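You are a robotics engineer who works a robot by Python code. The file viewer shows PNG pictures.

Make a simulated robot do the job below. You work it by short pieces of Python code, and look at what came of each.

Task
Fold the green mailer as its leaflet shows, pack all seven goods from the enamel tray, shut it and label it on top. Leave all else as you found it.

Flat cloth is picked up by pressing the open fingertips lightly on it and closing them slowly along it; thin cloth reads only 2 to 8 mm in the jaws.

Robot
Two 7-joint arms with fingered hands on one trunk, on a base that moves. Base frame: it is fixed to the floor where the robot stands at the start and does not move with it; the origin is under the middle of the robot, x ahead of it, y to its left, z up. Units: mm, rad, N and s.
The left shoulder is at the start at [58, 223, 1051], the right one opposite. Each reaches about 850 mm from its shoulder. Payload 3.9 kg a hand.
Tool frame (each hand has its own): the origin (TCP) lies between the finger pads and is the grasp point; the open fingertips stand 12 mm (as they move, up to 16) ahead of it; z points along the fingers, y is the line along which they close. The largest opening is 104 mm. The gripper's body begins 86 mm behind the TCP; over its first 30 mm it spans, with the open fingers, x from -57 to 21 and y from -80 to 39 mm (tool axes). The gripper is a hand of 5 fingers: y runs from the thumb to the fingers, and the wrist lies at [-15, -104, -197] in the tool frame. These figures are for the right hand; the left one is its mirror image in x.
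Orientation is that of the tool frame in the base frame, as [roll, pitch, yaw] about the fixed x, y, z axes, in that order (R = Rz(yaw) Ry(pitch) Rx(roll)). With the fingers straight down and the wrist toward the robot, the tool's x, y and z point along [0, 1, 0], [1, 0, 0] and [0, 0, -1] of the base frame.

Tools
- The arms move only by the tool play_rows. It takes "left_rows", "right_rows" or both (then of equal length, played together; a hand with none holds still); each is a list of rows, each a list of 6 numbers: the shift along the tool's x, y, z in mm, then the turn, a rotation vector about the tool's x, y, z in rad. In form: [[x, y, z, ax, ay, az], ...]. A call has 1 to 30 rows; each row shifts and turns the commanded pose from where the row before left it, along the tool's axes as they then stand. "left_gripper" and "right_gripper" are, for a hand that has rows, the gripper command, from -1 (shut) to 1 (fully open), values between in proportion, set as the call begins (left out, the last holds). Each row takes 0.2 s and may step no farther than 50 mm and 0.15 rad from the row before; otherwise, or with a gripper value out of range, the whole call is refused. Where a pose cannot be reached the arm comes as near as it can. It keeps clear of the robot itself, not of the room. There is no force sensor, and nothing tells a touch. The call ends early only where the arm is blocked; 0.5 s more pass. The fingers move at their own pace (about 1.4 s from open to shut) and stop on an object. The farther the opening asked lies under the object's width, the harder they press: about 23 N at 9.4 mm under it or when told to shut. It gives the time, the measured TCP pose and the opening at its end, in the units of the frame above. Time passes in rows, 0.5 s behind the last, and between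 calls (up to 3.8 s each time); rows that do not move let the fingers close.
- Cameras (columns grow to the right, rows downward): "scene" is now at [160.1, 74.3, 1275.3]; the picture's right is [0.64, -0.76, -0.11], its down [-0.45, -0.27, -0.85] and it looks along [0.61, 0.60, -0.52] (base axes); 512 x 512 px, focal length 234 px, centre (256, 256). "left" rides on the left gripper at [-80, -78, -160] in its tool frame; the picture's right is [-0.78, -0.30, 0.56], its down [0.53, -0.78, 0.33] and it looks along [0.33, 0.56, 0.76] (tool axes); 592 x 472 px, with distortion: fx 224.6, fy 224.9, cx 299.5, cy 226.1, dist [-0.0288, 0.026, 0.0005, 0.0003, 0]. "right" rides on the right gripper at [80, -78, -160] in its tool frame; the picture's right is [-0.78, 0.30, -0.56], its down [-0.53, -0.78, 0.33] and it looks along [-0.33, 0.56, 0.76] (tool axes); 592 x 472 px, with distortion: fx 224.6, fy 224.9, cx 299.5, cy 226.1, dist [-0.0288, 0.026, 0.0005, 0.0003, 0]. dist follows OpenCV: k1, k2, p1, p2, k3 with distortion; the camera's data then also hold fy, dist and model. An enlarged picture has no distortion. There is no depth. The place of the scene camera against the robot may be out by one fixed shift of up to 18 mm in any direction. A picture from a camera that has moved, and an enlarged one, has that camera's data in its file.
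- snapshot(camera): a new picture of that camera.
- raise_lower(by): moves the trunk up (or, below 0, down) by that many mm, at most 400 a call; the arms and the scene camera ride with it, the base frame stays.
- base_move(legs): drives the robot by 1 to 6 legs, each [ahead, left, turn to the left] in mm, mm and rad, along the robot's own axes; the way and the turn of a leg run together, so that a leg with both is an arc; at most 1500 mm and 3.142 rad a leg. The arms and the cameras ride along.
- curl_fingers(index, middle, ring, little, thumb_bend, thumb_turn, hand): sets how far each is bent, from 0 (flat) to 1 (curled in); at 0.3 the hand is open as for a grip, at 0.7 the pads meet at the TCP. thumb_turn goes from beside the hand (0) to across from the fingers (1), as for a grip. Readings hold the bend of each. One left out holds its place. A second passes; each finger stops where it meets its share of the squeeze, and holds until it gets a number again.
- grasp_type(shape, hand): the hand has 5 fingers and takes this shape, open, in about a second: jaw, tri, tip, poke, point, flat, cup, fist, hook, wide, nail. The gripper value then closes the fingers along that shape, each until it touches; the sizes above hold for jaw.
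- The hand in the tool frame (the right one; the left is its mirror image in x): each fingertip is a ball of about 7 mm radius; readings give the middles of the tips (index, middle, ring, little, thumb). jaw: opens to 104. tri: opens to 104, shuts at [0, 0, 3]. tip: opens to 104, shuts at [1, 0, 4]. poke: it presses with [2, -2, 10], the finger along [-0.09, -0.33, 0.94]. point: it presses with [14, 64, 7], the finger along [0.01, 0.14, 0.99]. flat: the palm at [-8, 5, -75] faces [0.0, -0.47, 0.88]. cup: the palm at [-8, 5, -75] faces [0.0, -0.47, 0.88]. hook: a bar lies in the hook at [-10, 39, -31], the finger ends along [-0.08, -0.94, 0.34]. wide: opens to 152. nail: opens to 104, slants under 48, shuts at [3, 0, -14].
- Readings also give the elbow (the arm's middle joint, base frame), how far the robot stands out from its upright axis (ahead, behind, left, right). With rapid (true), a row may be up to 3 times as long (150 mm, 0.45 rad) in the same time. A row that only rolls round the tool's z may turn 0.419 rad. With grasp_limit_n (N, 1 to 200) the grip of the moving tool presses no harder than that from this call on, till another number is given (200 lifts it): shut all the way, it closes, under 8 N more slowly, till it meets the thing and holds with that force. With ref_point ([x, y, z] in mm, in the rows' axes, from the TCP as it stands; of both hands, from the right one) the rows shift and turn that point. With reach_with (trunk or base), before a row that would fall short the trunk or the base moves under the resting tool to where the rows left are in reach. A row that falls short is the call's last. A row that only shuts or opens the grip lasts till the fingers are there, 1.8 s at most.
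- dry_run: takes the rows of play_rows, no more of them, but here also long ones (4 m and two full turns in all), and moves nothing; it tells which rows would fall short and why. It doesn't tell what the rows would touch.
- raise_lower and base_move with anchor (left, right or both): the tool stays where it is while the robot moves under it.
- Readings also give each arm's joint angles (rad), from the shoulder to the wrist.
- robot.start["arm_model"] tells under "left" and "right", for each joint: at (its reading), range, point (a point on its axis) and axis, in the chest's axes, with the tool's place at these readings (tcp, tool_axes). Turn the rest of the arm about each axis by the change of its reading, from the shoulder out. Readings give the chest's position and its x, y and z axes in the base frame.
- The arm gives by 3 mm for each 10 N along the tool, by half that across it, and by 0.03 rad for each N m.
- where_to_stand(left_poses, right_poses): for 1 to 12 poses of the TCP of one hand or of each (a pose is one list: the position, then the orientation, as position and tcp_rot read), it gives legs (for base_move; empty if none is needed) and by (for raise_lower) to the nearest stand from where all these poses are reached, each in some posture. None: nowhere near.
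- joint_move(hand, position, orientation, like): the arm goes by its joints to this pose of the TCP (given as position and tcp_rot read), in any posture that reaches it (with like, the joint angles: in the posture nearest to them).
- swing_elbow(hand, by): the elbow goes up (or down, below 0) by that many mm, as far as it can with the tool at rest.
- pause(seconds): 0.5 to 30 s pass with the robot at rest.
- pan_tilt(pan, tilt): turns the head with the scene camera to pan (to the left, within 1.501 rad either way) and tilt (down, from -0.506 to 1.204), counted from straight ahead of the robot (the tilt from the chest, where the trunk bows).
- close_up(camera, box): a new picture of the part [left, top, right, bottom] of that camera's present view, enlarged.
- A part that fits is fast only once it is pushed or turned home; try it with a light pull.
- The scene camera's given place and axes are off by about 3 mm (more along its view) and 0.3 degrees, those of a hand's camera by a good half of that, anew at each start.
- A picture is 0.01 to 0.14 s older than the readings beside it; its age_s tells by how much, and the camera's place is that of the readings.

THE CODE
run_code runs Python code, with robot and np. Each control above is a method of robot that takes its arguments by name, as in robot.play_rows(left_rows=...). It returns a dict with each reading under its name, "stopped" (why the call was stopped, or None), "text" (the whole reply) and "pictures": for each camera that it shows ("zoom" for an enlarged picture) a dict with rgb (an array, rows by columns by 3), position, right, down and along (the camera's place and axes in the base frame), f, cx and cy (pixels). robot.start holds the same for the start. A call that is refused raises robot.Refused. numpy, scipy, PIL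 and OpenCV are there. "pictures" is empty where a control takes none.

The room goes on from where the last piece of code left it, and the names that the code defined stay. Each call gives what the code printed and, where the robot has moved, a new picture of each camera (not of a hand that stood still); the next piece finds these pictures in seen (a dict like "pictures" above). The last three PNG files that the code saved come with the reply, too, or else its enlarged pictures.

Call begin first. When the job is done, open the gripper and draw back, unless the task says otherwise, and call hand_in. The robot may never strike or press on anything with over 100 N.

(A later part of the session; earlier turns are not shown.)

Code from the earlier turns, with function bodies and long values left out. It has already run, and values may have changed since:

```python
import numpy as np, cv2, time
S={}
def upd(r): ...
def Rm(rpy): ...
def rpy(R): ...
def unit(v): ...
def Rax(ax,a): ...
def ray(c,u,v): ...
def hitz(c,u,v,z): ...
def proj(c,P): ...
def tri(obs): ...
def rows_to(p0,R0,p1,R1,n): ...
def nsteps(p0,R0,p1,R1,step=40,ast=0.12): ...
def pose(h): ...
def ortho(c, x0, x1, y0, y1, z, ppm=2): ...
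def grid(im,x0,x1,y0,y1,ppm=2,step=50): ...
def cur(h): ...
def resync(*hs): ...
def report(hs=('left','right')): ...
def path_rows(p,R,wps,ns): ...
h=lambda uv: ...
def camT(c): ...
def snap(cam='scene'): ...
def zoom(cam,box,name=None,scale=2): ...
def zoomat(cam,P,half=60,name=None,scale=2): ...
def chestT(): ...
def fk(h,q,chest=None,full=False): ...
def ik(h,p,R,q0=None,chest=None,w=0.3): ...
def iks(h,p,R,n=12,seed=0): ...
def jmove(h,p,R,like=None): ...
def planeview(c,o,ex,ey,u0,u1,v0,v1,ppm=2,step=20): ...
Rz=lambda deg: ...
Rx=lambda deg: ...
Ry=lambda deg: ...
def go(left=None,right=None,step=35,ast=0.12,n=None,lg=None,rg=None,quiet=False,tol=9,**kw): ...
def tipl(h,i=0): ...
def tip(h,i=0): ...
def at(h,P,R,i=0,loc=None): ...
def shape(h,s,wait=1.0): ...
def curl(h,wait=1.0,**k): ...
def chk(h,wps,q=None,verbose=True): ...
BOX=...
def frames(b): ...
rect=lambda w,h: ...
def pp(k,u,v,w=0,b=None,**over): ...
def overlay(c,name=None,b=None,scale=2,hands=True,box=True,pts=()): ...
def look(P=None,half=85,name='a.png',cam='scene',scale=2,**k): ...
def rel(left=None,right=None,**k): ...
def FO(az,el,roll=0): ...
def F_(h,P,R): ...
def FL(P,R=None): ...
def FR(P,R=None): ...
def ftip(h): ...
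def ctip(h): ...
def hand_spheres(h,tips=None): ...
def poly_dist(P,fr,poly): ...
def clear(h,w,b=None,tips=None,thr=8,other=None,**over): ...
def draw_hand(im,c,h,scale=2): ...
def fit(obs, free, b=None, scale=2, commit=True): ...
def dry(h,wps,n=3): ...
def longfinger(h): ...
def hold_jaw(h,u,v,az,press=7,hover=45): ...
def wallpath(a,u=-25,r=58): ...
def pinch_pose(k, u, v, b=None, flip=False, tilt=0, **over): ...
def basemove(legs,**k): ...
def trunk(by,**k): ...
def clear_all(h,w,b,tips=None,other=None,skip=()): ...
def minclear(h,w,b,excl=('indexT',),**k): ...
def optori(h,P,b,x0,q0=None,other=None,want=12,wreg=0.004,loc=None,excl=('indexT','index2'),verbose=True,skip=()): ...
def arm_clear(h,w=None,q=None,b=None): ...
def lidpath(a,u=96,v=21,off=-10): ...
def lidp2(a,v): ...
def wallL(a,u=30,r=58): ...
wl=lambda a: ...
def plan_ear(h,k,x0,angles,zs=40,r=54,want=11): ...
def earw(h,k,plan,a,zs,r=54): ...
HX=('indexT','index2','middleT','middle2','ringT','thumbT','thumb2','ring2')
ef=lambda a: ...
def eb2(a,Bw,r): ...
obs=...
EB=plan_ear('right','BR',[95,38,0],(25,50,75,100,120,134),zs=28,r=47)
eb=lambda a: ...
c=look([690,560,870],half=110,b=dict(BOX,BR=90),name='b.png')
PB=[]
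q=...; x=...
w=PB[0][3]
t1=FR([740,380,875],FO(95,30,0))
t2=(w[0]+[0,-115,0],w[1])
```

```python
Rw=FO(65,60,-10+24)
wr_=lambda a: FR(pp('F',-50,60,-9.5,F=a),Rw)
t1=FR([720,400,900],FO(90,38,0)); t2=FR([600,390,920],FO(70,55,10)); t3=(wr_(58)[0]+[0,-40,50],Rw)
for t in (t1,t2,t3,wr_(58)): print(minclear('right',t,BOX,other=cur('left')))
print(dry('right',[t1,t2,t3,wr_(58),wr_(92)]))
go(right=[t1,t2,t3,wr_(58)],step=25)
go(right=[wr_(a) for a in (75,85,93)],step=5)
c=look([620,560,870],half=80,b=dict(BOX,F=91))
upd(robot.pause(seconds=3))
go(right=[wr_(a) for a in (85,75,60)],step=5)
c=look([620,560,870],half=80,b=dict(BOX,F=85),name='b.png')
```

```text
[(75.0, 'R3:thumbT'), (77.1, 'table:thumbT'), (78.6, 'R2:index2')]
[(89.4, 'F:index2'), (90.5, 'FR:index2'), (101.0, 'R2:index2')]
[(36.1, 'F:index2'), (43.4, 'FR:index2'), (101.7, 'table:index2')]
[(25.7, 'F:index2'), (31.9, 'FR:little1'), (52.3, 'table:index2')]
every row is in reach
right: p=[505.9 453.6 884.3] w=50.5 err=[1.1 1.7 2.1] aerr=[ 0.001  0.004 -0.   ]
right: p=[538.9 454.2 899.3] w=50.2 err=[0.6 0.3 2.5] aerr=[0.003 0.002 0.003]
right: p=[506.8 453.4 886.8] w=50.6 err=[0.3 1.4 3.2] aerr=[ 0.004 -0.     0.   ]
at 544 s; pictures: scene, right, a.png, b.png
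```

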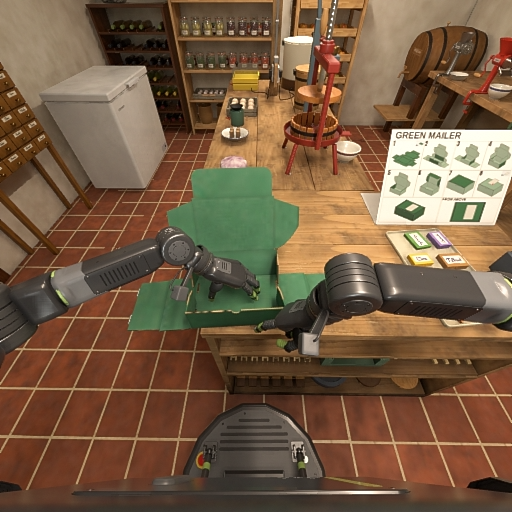

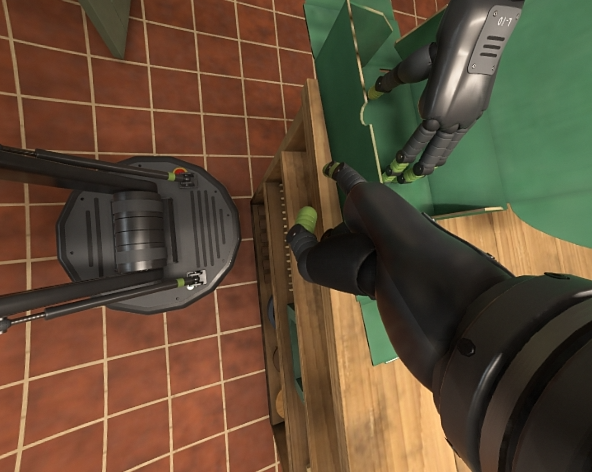

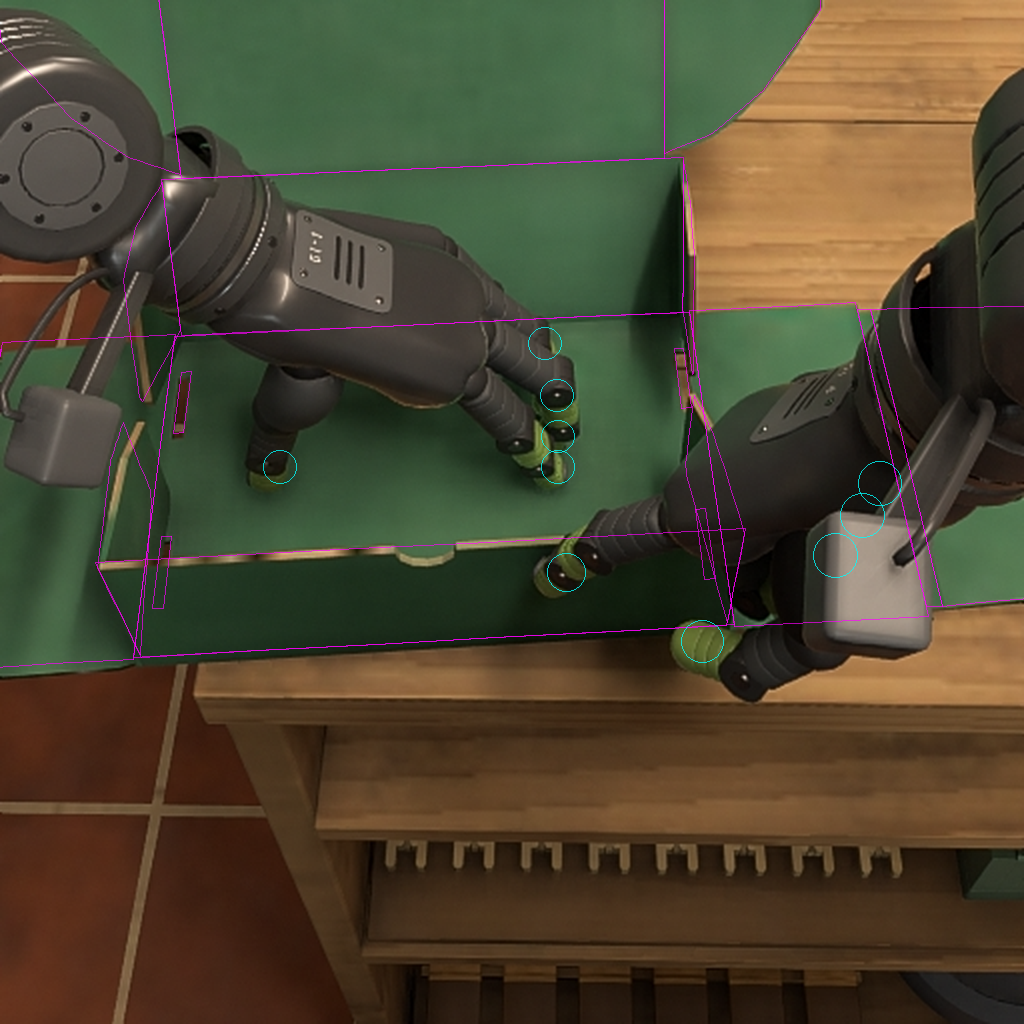

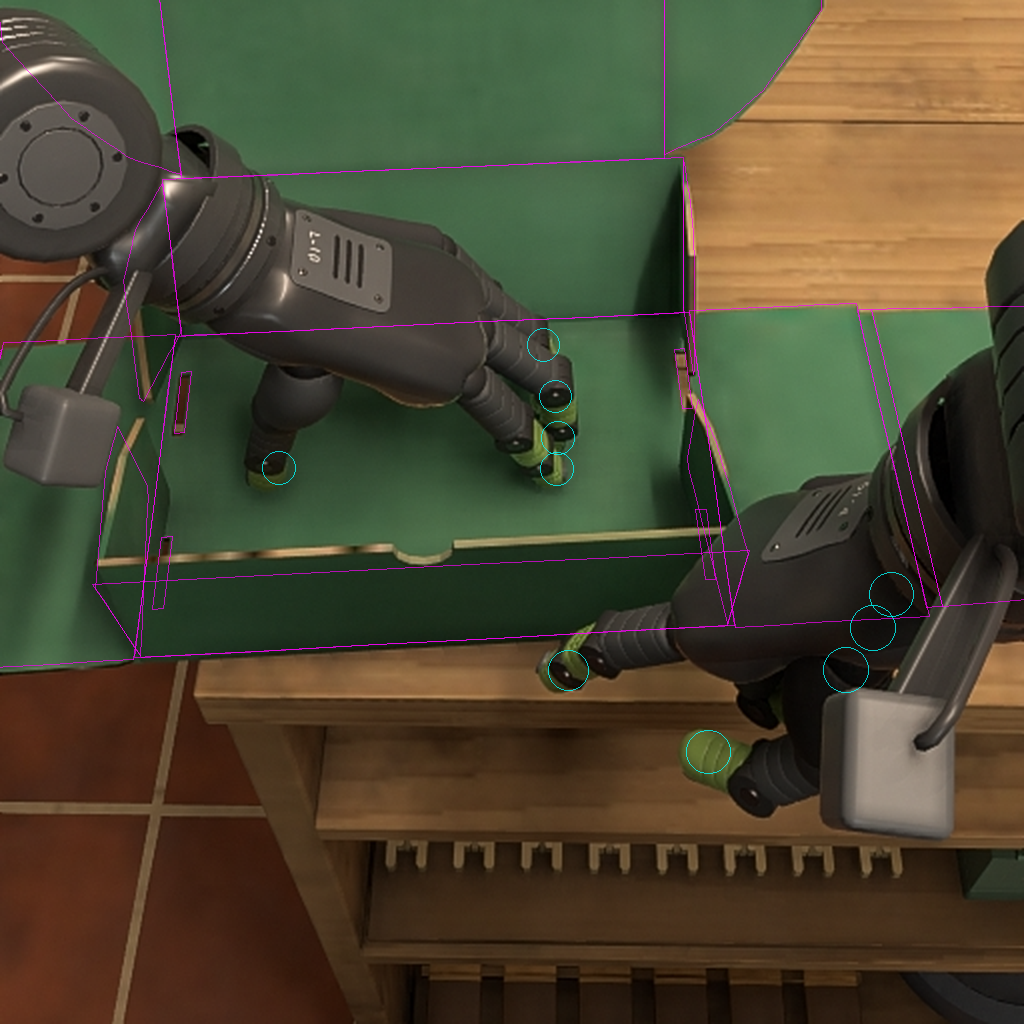

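```python
BOX['F']=91
Rv=FO(88,72,0)
wi=lambda a,w=8.5: FR(pp('F',-82,64,w,F=a),Rv)
for t in (wi(100),wi(87)): print(minclear('right',t,dict(BOX,F=88),other=cur('left')))
t0=(cur('right')[0]+[0,-10,75],cur('right')[1]); t1=(wi(100)[0]+[0,0,55],Rv)
print(dry('right',[t0,t1,wi(100)]))
go(right=[t0,t1],step=20); go(right=wi(100),step=12); go(right=[wi(93),wi(88)],step=3); go(right=[wi(98),t1],step=10)
c=look([620,560,870],half=80,b=dict(BOX,F=88))
x=[92,20,0]; q=None; PB=[]
for a in (50,62,76,92):
    bb=dict(BOX,B=max(a-1,61)); P=pp('WR',70,38,-10,B=a)
    x,w,q=optori('right',P,bb,x,q,other=cur('left'),want=8); PB.append((a,P,x,w)); print(arm_clear('right',w,b=bb))
```

```text
[(14.9, 'F:index2'), (19.2, 'FR:index2'), (58.9, 'hand:index2')]
[(0.7, 'F:index2'), (21.6, 'FR:index2'), (68.7, 'base:index2')]
every row is in reach
right: p=[623.9 417.  975.3] w=50.6 err=[0.5 0.6 1.8] aerr=[0.002 0.005 0.   ]
right: p=[624.5 417.9 920.9] w=50.6 err=[1.1 1.4 2.4] aerr=[0.003 0.002 0.002]
right: p=[610.4 416.2 924.1] w=50.6 err=[0.1 0.5 2.9] aerr=[ 0.004 -0.     0.004]
right: p=[625.7 417.6 976.9] w=50.6 err=[2.2 1.1 3.4] aerr=[0.004 0.003 0.001]
[854. 462. 928.] [79. 23. -1.] ik 0.0 [ 1.09  0.48 -0.91  0.76  1.88 -1.27 -1.42] [(15.4, 'WR:index1'), (73.3, 'lid:index1'), (81.2, 'table:thumb1')] (15.4, 'WR:index1')
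([(166, 'WR'), (167, 'table')], array([ 536.,  189., 1071.]))
[830. 460. 947.] [32. 25. -7.] ik 0.0 [ 0.58  0.71 -0.67  1.91  0.68 -0.99  0.15] [(24.7, 'WR:index1'), (59.3, 'lid:index1'), (62.9, 'BR:thumbT')] (-4.1, 'WR:index2')
([(186, 'F'), (188, 'FR')], array([ 443.,   83., 1066.]))
[798. 458. 962.] [13. 15. -9.] ik 0.0 [ 0.28  0.52 -0.59  2.16  0.   -1.12  0.5 ] [(28.9, 'WR:index1'), (48.1, 'BR:thumb2'), (51.9, 'lid:index1')] (-3.1, 'WR:index2')
([(127, 'F'), (130, 'FR')], array([ 419.,  104., 1013.]))
[757. 456. 969.] [ 6.  1. -9.] ik 0.0 [ 0.01  0.41 -0.6   2.19 -0.56 -0.93  0.71] [(29.6, 'WR:index1'), (39.8, 'FR:thumb1'), (43.0, 'BR:thumb2')] (-3.0, 'WR:index2')
([(101, 'F'), (103, 'FR')], array([ 426.,  109., 1013.]))
at 555 s; pictures: scene, right, a.png
```

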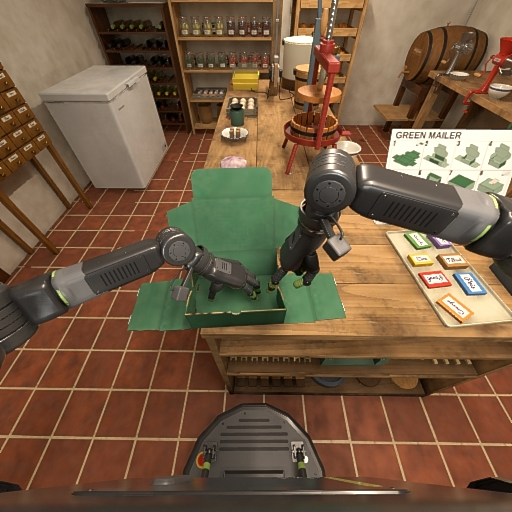

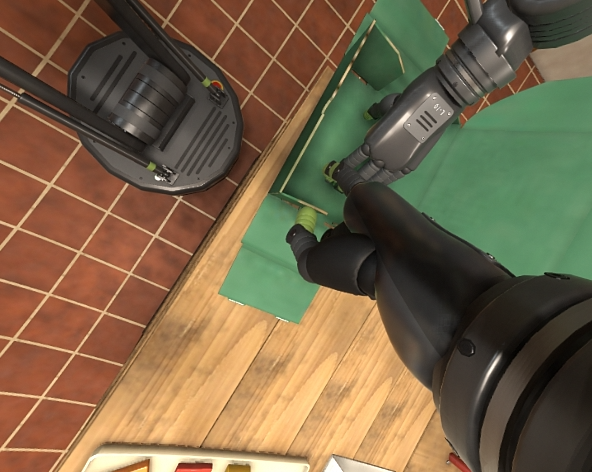

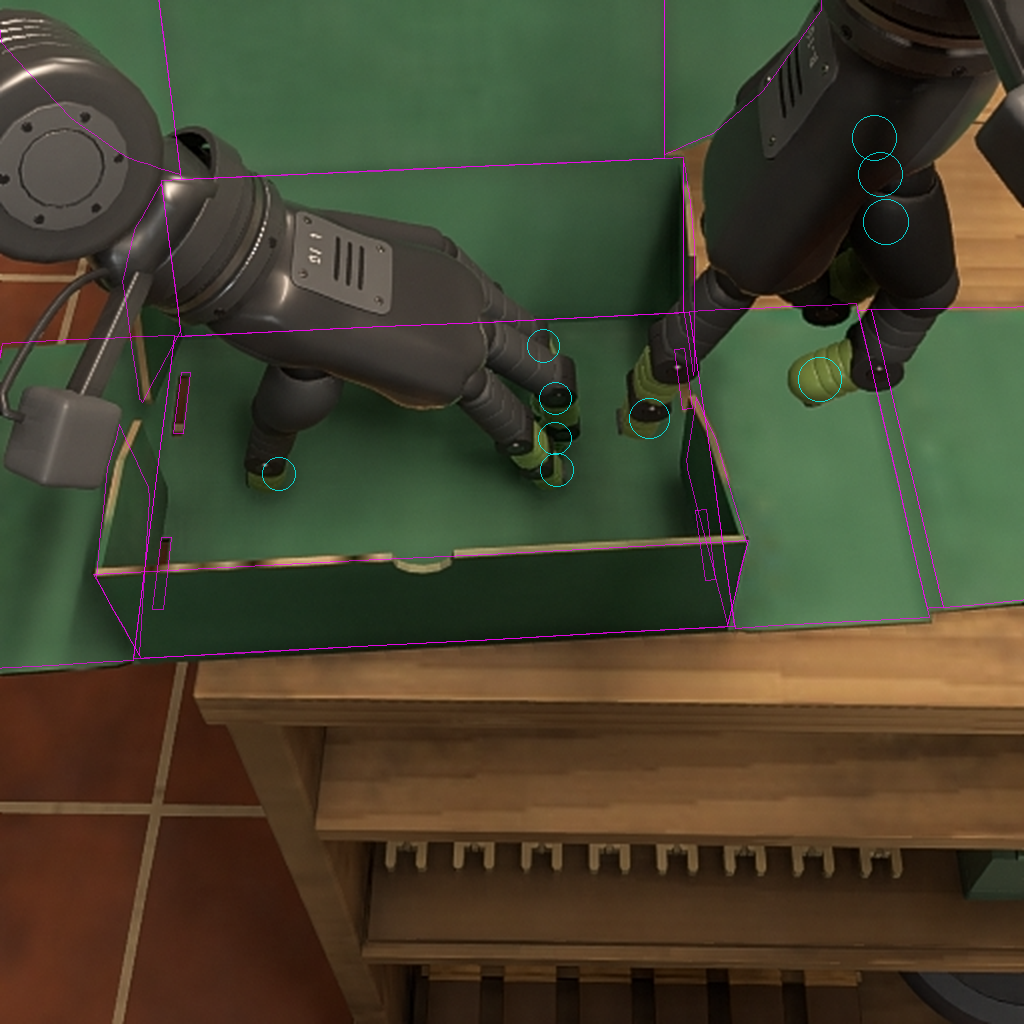

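```python
BOX['F']=88
def wn(a):
    return FR(pp('WR',76,52,-10,B=a),FO(np.interp(a,[50,62,92],[78,82,96]),np.interp(a,[50,92],[16,22]),0))
for a in (52,62,76,92): print(a,minclear('right',wn(a),dict(BOX,B=max(a-1,61))),arm_clear('right',wn(a)))
t1=FR([680,370,970],FO(85,40,0)); t2=(wn(52)[0]+[-12,-55,0],wn(52)[1])
for t in (t1,t2): print(minclear('right',t,BOX))
print(dry('right',[t1,t2]+[wn(a) for a in (52,62,76,92)]))
```

```text
52 [(18.5, 'WR:index2'), (62.1, 'lid:index2'), (75.7, 'table:thumb1')] ([(145, 'table'), (188, 'WR')], array([ 531.,  190., 1061.]))
62 [(-4.9, 'WR:index2'), (55.6, 'lid:index2'), (89.0, 'B:index2')] ([(167, 'table'), (192, 'WR')], array([ 524.,  173., 1064.]))
76 [(-2.4, 'WR:index2'), (55.7, 'lid:index2'), (88.7, 'tuck:index2')] ([(191, 'table'), (197, 'WR')], array([ 519.,  163., 1067.]))
92 [(1.1, 'WR:index2'), (55.8, 'lid:index2'), (88.3, 'tuck:index2')] ([(198, 'WR'), (203, 'table')], array([ 512.,  146., 1077.]))
[(142.0, 'BR:index2'), (145.7, 'FR:index2'), (147.7, 'R3:thumbT')]
[(43.6, 'WR:index2'), (75.7, 'table:thumb1'), (100.9, 'R3:thumb2')]
every row is in reach
at 557 s; pictures: scene
```

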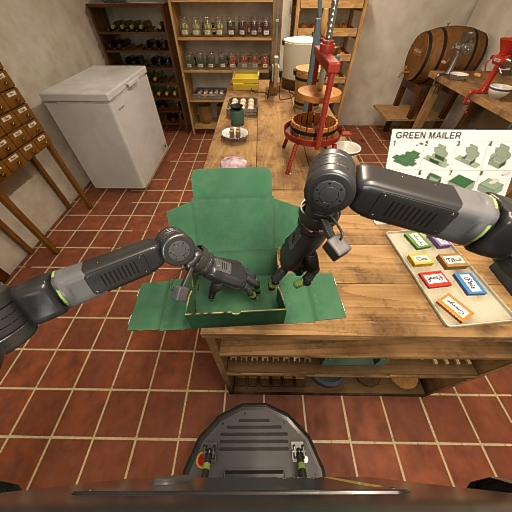

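```python
go(right=[t1,t2,wn(52)],step=20)
go(right=[wn(a) for a in (62,70,78,86,93)],step=6)
c=look([720,560,900],half=120,b=dict(BOX,B=90))
cr=zoom('right',[80,0,480,300]); overlay(cr,'b.png',b=dict(BOX,B=90))
```

```text
right: p=[851.4 366.  880.6] w=50.6 err=[0.6 1.2 2.1] aerr=[ 0.002  0.004 -0.002]
right: p=[776.8 357.9 927.8] w=49.8 err=[0.3 1.9 2.5] aerr=[-0.     0.005 -0.   ]
at 568 s; pictures: scene, right, a.png, b.png
```

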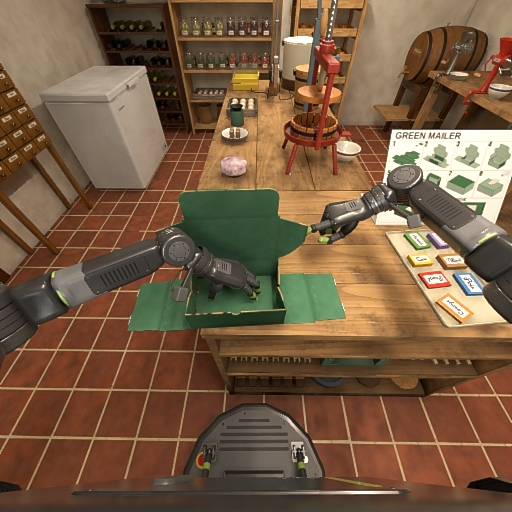

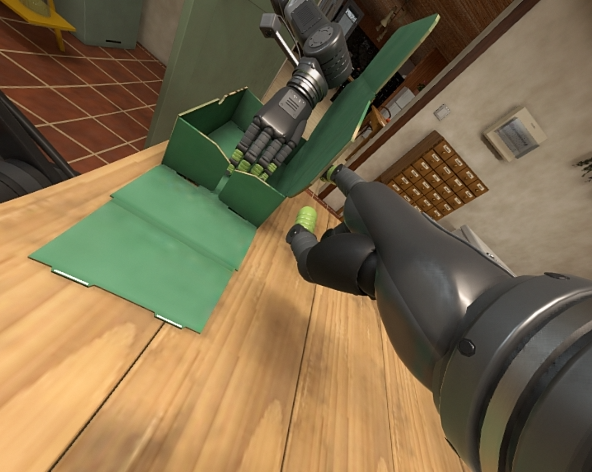

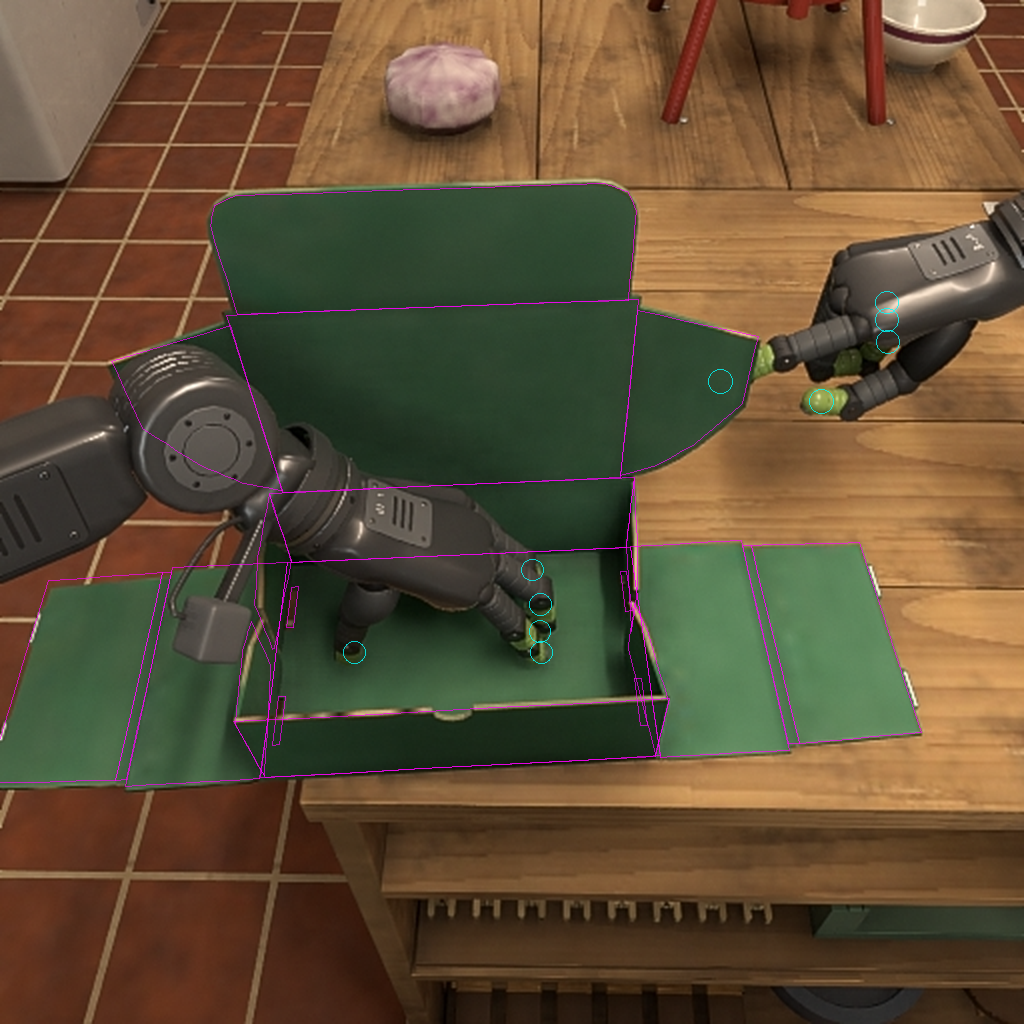

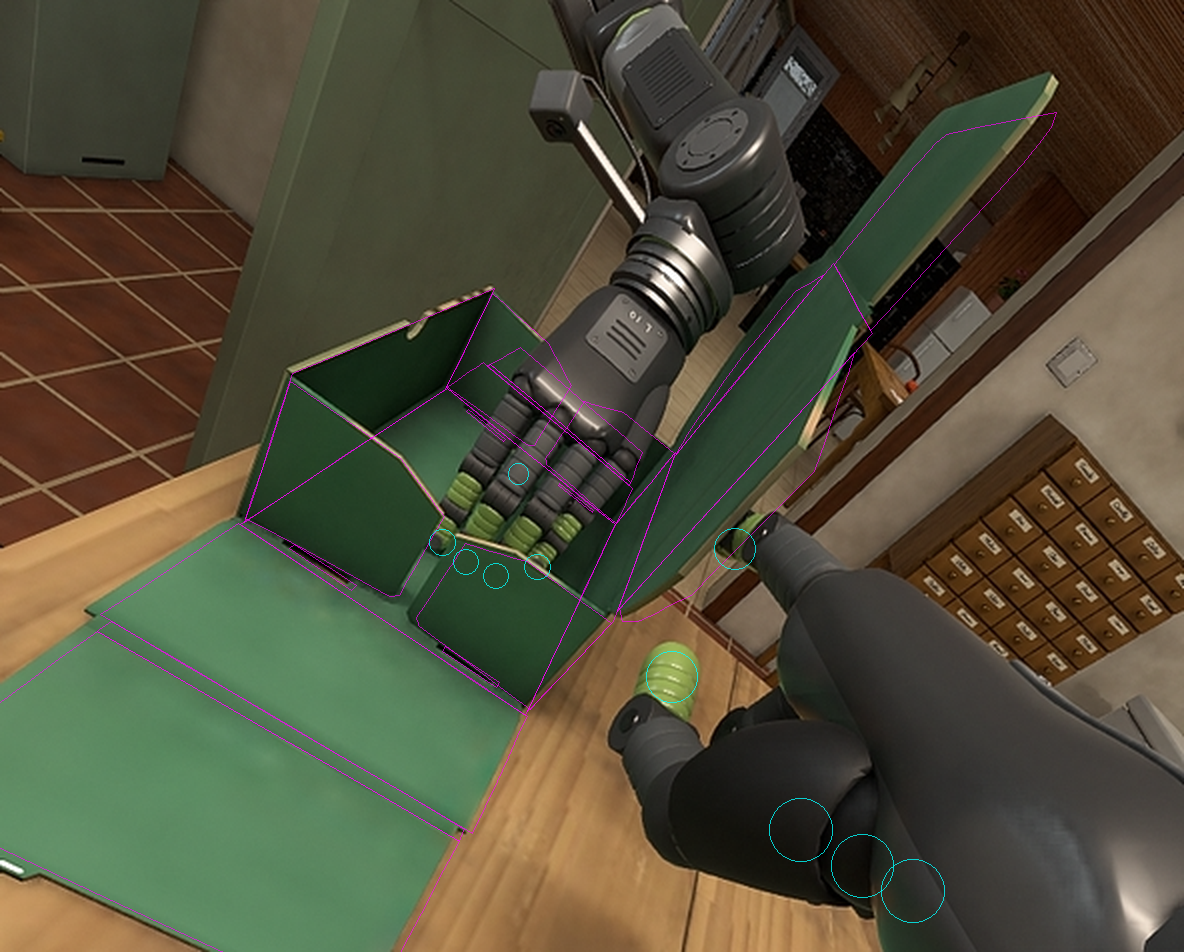

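```python
go(right=[wn(a) for a in (90,87,84,80,76)],step=3)
upd(robot.pause(seconds=2))
c=look([720,560,900],half=120,b=dict(BOX,B=87))
```

```text
right: p=[809.6 360.5 915.9] w=51.0 err=[-0.2  1.8  1.1] aerr=[ 0.006  0.006 -0.003]
at 576 s; pictures: scene, right, a.png
```

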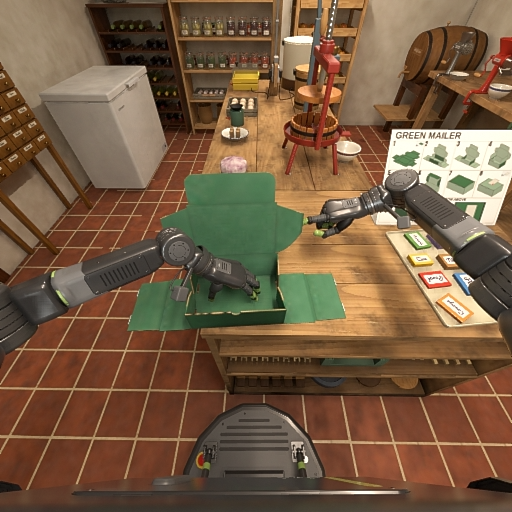

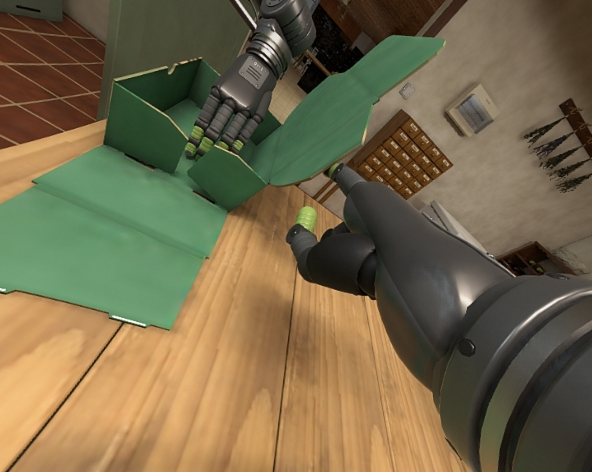

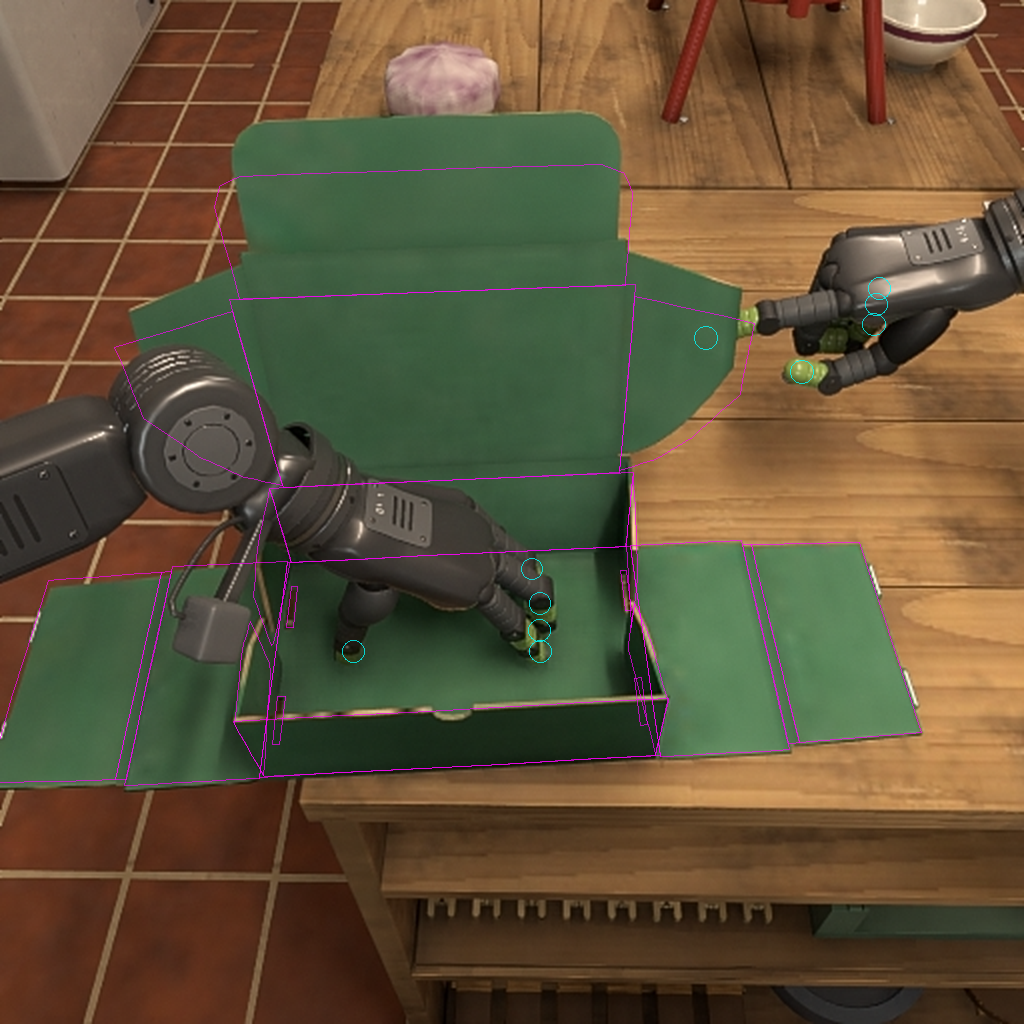

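```python
go(right=[wn(a) for a in (82,88,94)],step=4)
t0=time.time()
upd(robot.pause(seconds=30)); upd(robot.pause(seconds=30))
print(time.time()-t0)
go(right=[wn(a) for a in (90,87,84,80,76)],step=3)
c=look([720,560,900],half=120,b=dict(BOX,B=85))
```

```text
right: p=[774.4 355.9 925.7] w=53.5 err=[0.6 0.1 0.4] aerr=[ 0.     0.008 -0.006]
52.10481667518616
right: p=[809.4 359.6 916.5] w=49.9 err=[-0.4  0.9  1.7] aerr=[0.003 0.006 0.006]
at 646 s; pictures: scene, a.png
```

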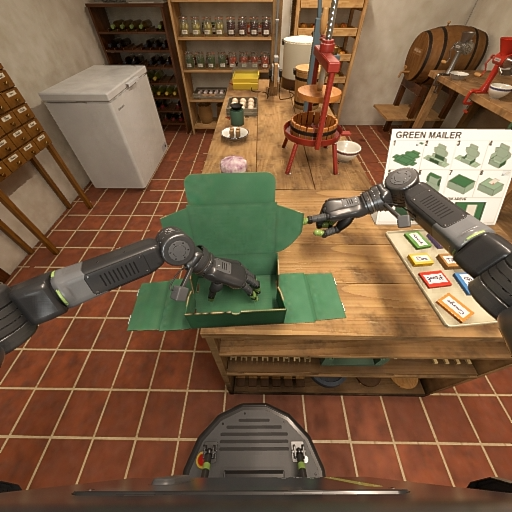

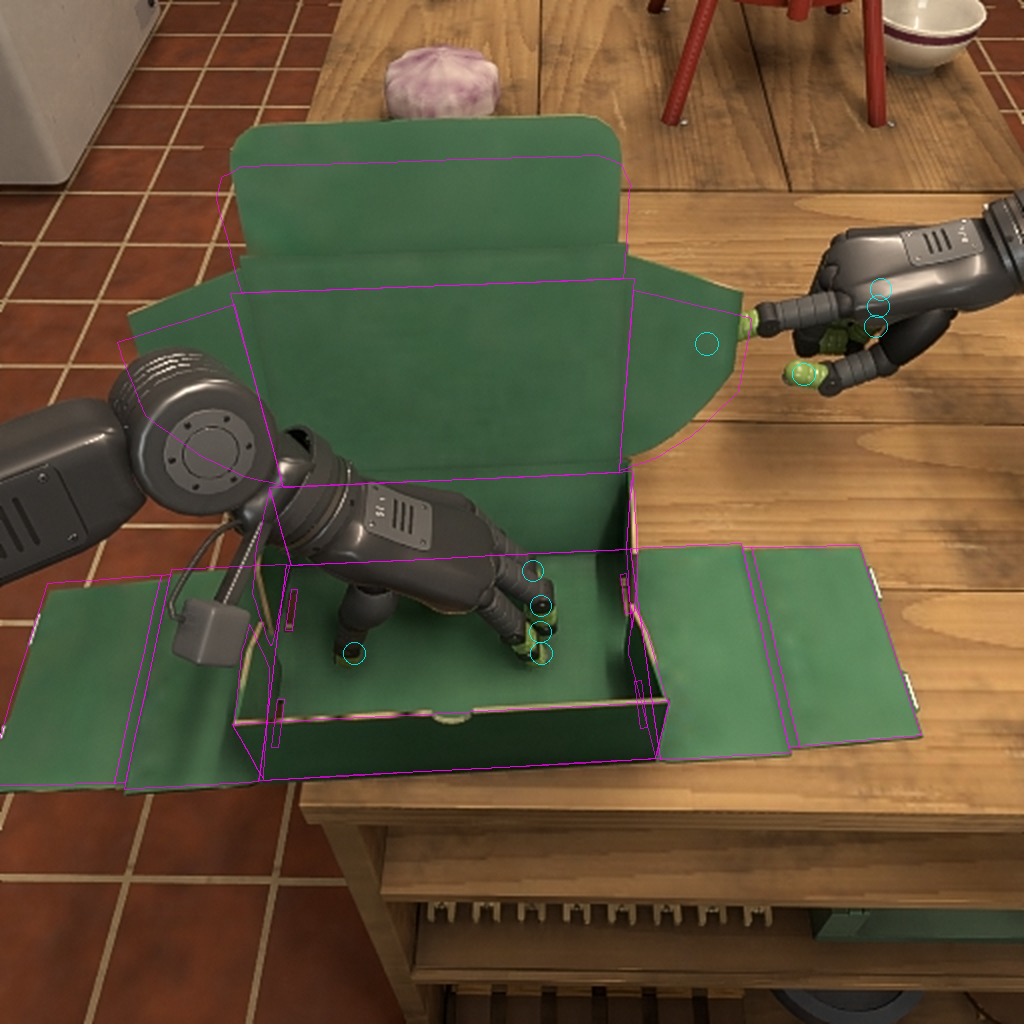

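```python
go(right=[wn(a) for a in (70,64,58,52)],step=5)
go(right=[t2,FR([700,330,990],FO(85,40,0))],step=20)
shape('right','jaw',1.0)
go(right=cur('right'),rg=-0.25,n=6); print(S['right_fingertips'])
c=look([720,560,900],half=120,b=dict(BOX,B=63))
```

```text
right: p=[851.7 365.8 880.3] w=49.9 err=[0.8 1.  1.8] aerr=[0.005 0.002 0.   ]
right: p=[704.  232.2 971.2] w=49.9 err=[0.6 1.2 1.2] aerr=[0.008 0.002 0.004]
right: p=[704.2 232.2 971.1] w=38.7 err=[0.8 1.2 1.1] aerr=[0.008 0.002 0.002]
[[6.4, 27.6, 3.5], [-12.0, 26.3, 3.5], [-27.9, 26.7, 0.1], [-43.1, 28.5, -11.6], [-0.5, -26.8, 3.5]]
at 660 s; pictures: scene, right, a.png
```

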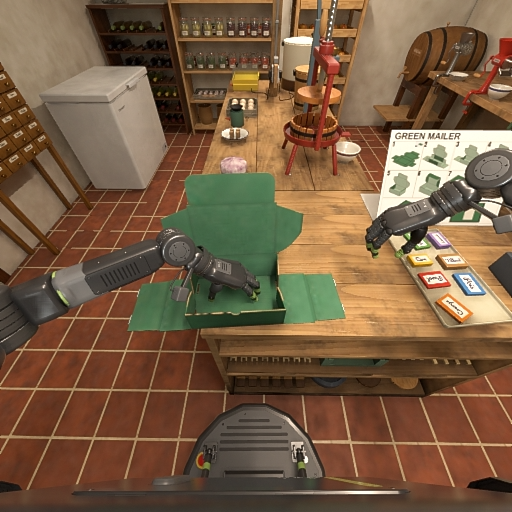

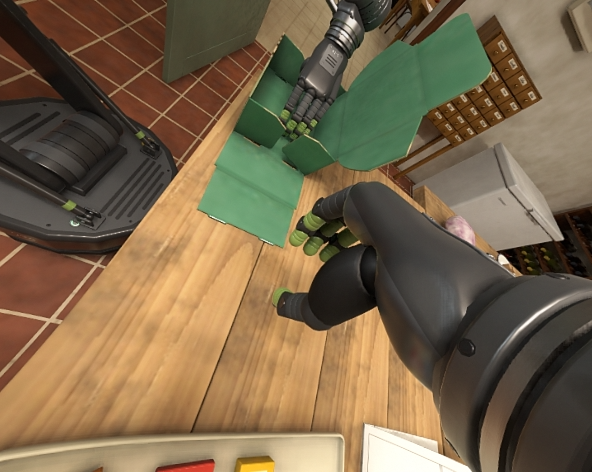

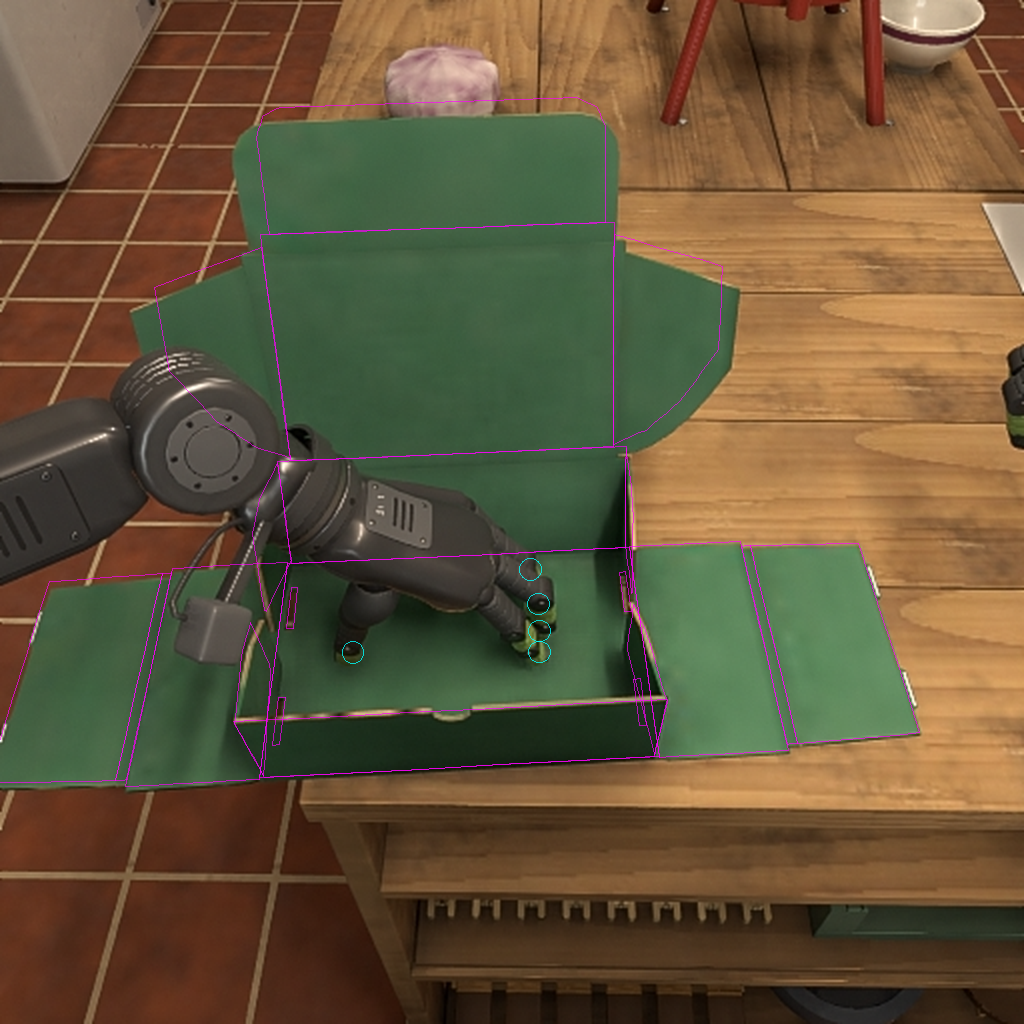

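```python
obs=[(c,(242,253),'lid',107.5,148.5),(c,(627,240),'lid',-107.5,148.5),(c,(619,455),'lid',-107.5,0)]
b=fit(obs,['B'])
def ear_pinch(k,u,v,tilt=18,**over):
    o,e,d,n=frames(dict(BOX,**over))[k]   # e: up along wall, d: along ear, n: inward
    z=-(e*np.cos(np.radians(tilt))+d*np.sin(np.radians(tilt))); y=n; x=np.cross(y,z)
    return (o+u*e+v*d,np.stack([x,y,z],1))
CLOSED={'right':[[6,7,4],[-11,7,4],[-27,8,0],[-42,10,-12],[0,-8,3]],'left':[[-6,7,4],[11,7,4],[27,8,0],[42,10,-12],[0,-8,3]]}
w=ear_pinch('BR',48,50,BR=92); w2=ear_pinch('BR',48,50,B=88.5,BR=91)
print(w[1].round(2))
for dz in (60,30,0):
    ww=(w[0]-w[1][:,2]*dz,w[1]); print(dz,minclear('right',ww,BOX,other=cur('left'),excl=()))
print(minclear('right',w2,dict(BOX,B=88.5),other=cur('left'),tips=CLOSED['right'],skip=('BR',),excl=()))
chk('right',[w,w2]); print(dry('right',[(w[0]-w[1][:,2]*70,w[1]),w,w2]))
```

```text
{'B': 73.82} res mm [2.3 2.5 2.4]
[[-1.   -0.03  0.03]
 [-0.03  1.   -0.01]
 [-0.03 -0.01 -1.  ]]
60 [(22.7, 'lid:littleT'), (29.3, 'WR:littleT'), (35.8, 'BR:middleT')]
30 [(13.6, 'lid:littleT'), (18.2, 'BR:middleT'), (22.1, 'WR:littleT')]
0 [(4.6, 'B:littleT'), (5.3, 'lid:littleT'), (16.3, 'WR:little2')]
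[(6.6, 'B:littleT'), (7.2, 'lid:littleT'), (8.0, 'WR:littleT')]
right [717. 484. 882.] err 0.0 [ 1.12  0.59 -1.27  1.55  1.61 -1.1  -0.81] margin 0.91 elbow [ 525.  158. 1083.]
right [703. 483. 871.] err 0.0 [ 1.03  0.71 -1.28  1.8   1.33 -0.9  -0.74] margin 0.72 elbow [ 495.  126. 1071.]
every row is in reach
at 662 s; pictures: scene
```

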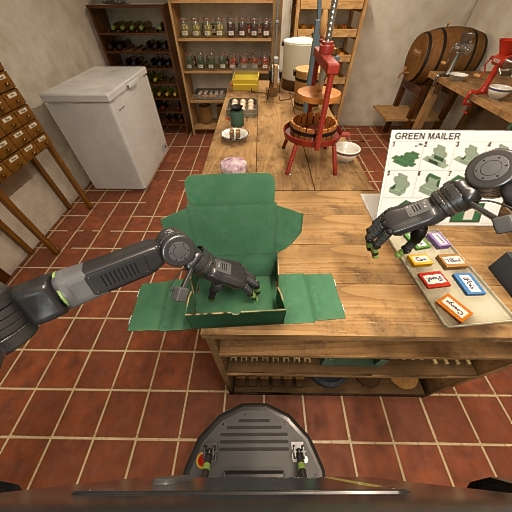

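```python
OFFR=np.array([0,-3,0.5])
w=(w[0]+OFFR,w[1])
go(right=[(w[0]-w[1][:,2]*85+[-15,-40,0],w[1]),(w[0]-w[1][:,2]*60+[-8,0,0],w[1])],step=25)
go(right=[(w[0]+[-3,0,20],w[1]),w],step=10)
c=look([710,500,880],half=60)
cl=look([710,490,880],half=90,cam='left',name='b.png')
```

```text
right: p=[705.9 485.2 948.2] w=38.7 err=[-1.   3.3  5.9] aerr=[0.001 0.004 0.002]
right: p=[715.9 482.1 885.1] w=38.7 err=[-0.9  0.7  2.8] aerr=[0.002 0.003 0.002]
at 671 s; pictures: scene, right, a.png, b.png
```

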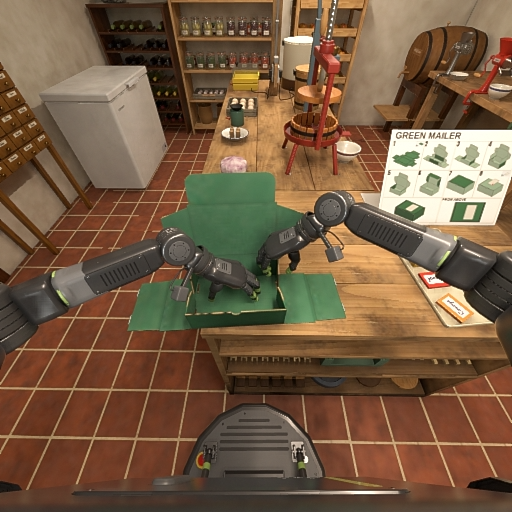

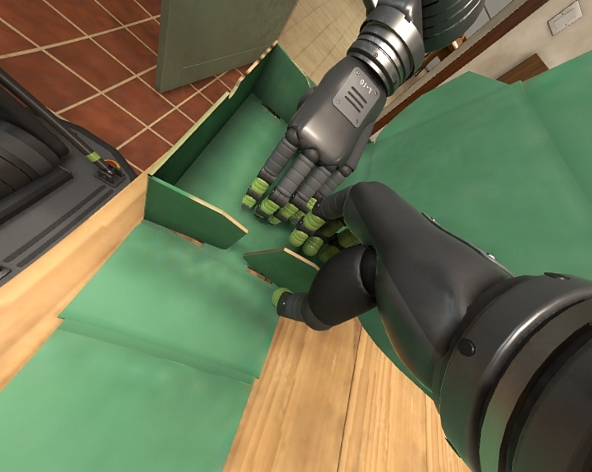

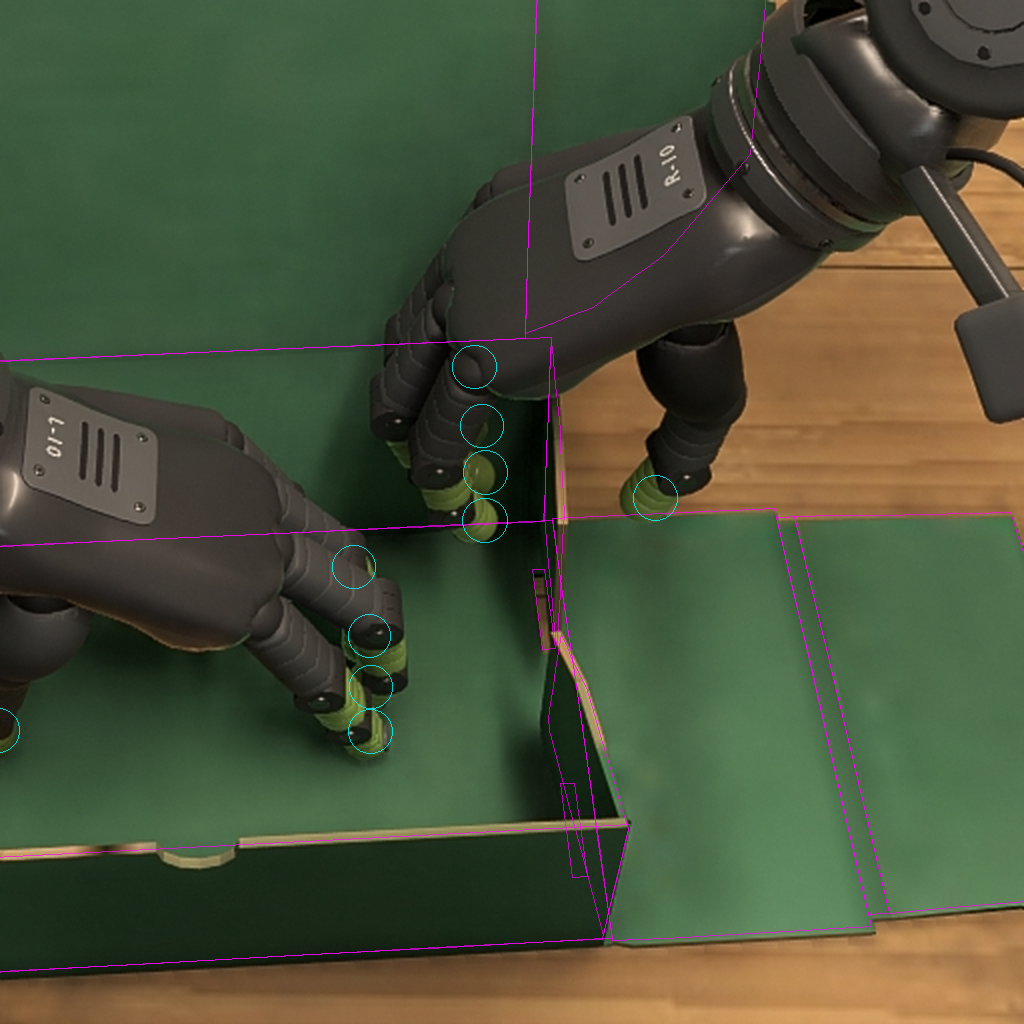

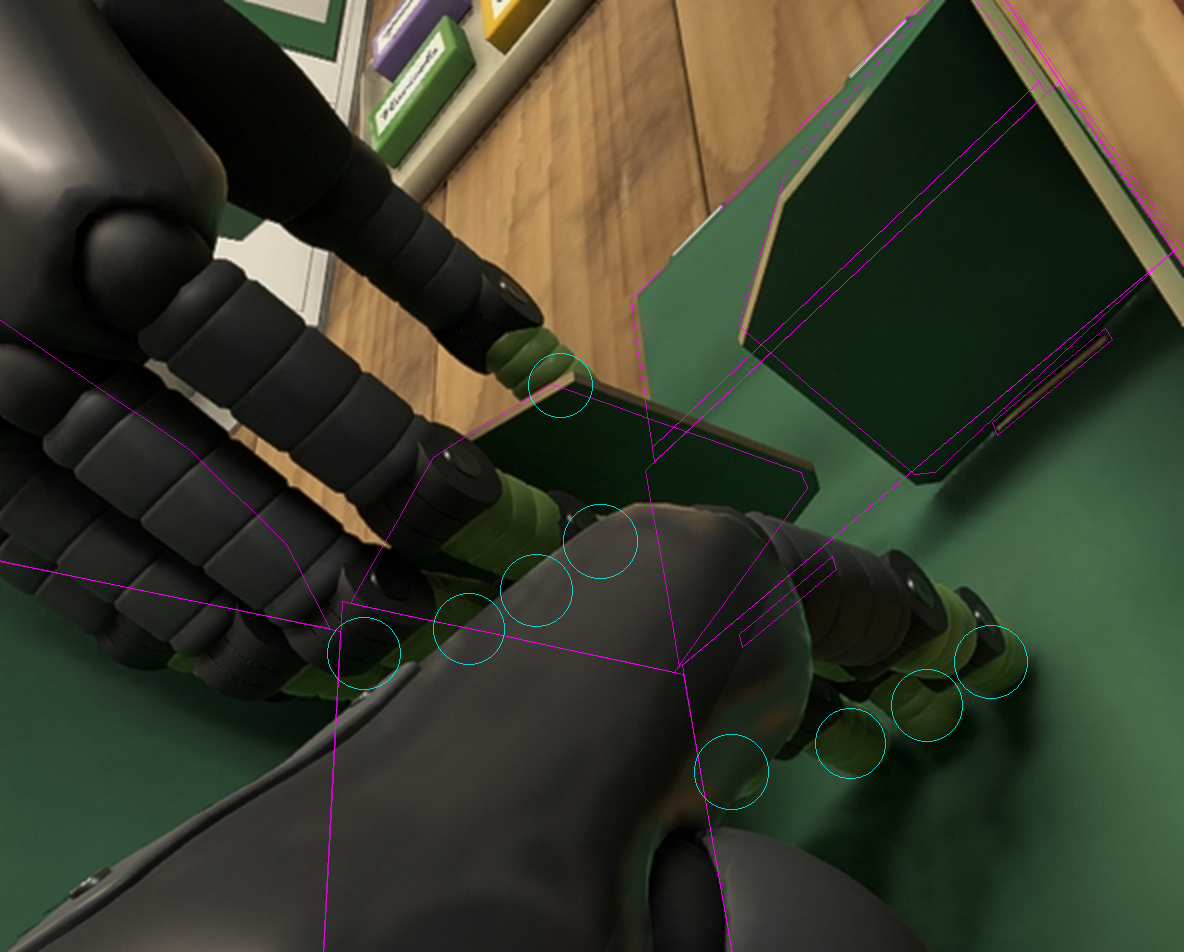

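```python
rel(right=[0,0,-2],step=3)
go(right=cur('right'),rg=-1,n=6,grasp_limit_n=20); print(S['right_fingertips'])
def about(w,o,ax,deg):
    Rm_=Rax(ax,np.radians(deg)); return (o+Rm_@(w[0]-o),Rm_@w[1])
o,e,d,n=frames(BOX)['B']; w0=cur('right')
ax=np.cross(d,n)
go(right=[about(w0,o,ax,a) for a in (4,8,11,13.5)],step=4)
c=look([710,560,880],half=100,b=dict(BOX,B=88))
cr=zoom('right',[80,0,480,300]); overlay(cr,'b.png',b=dict(BOX,B=88))
```

```text
right: p=[717.5 480.8 883.3] w=38.7 err=[ 0.7 -0.6  3. ] aerr=[0.002 0.004 0.002]
right: p=[717.1 482.8 883.6] w=0.0 err=[0.3 1.3 3.3] aerr=[0.004 0.005 0.006]
[[5.3, 5.6, 3.6], [-12.5, 5.1, 3.3], [-26.2, 4.0, 0.5], [-43.0, 3.7, -11.5], [0.1, -7.2, 2.1]]
right: p=[702.6 481.3 874. ] w=0.0 err=[-1.5  0.7  3.4] aerr=[0.001 0.005 0.008]
at 680 s; pictures: scene, right, a.png, b.png
```

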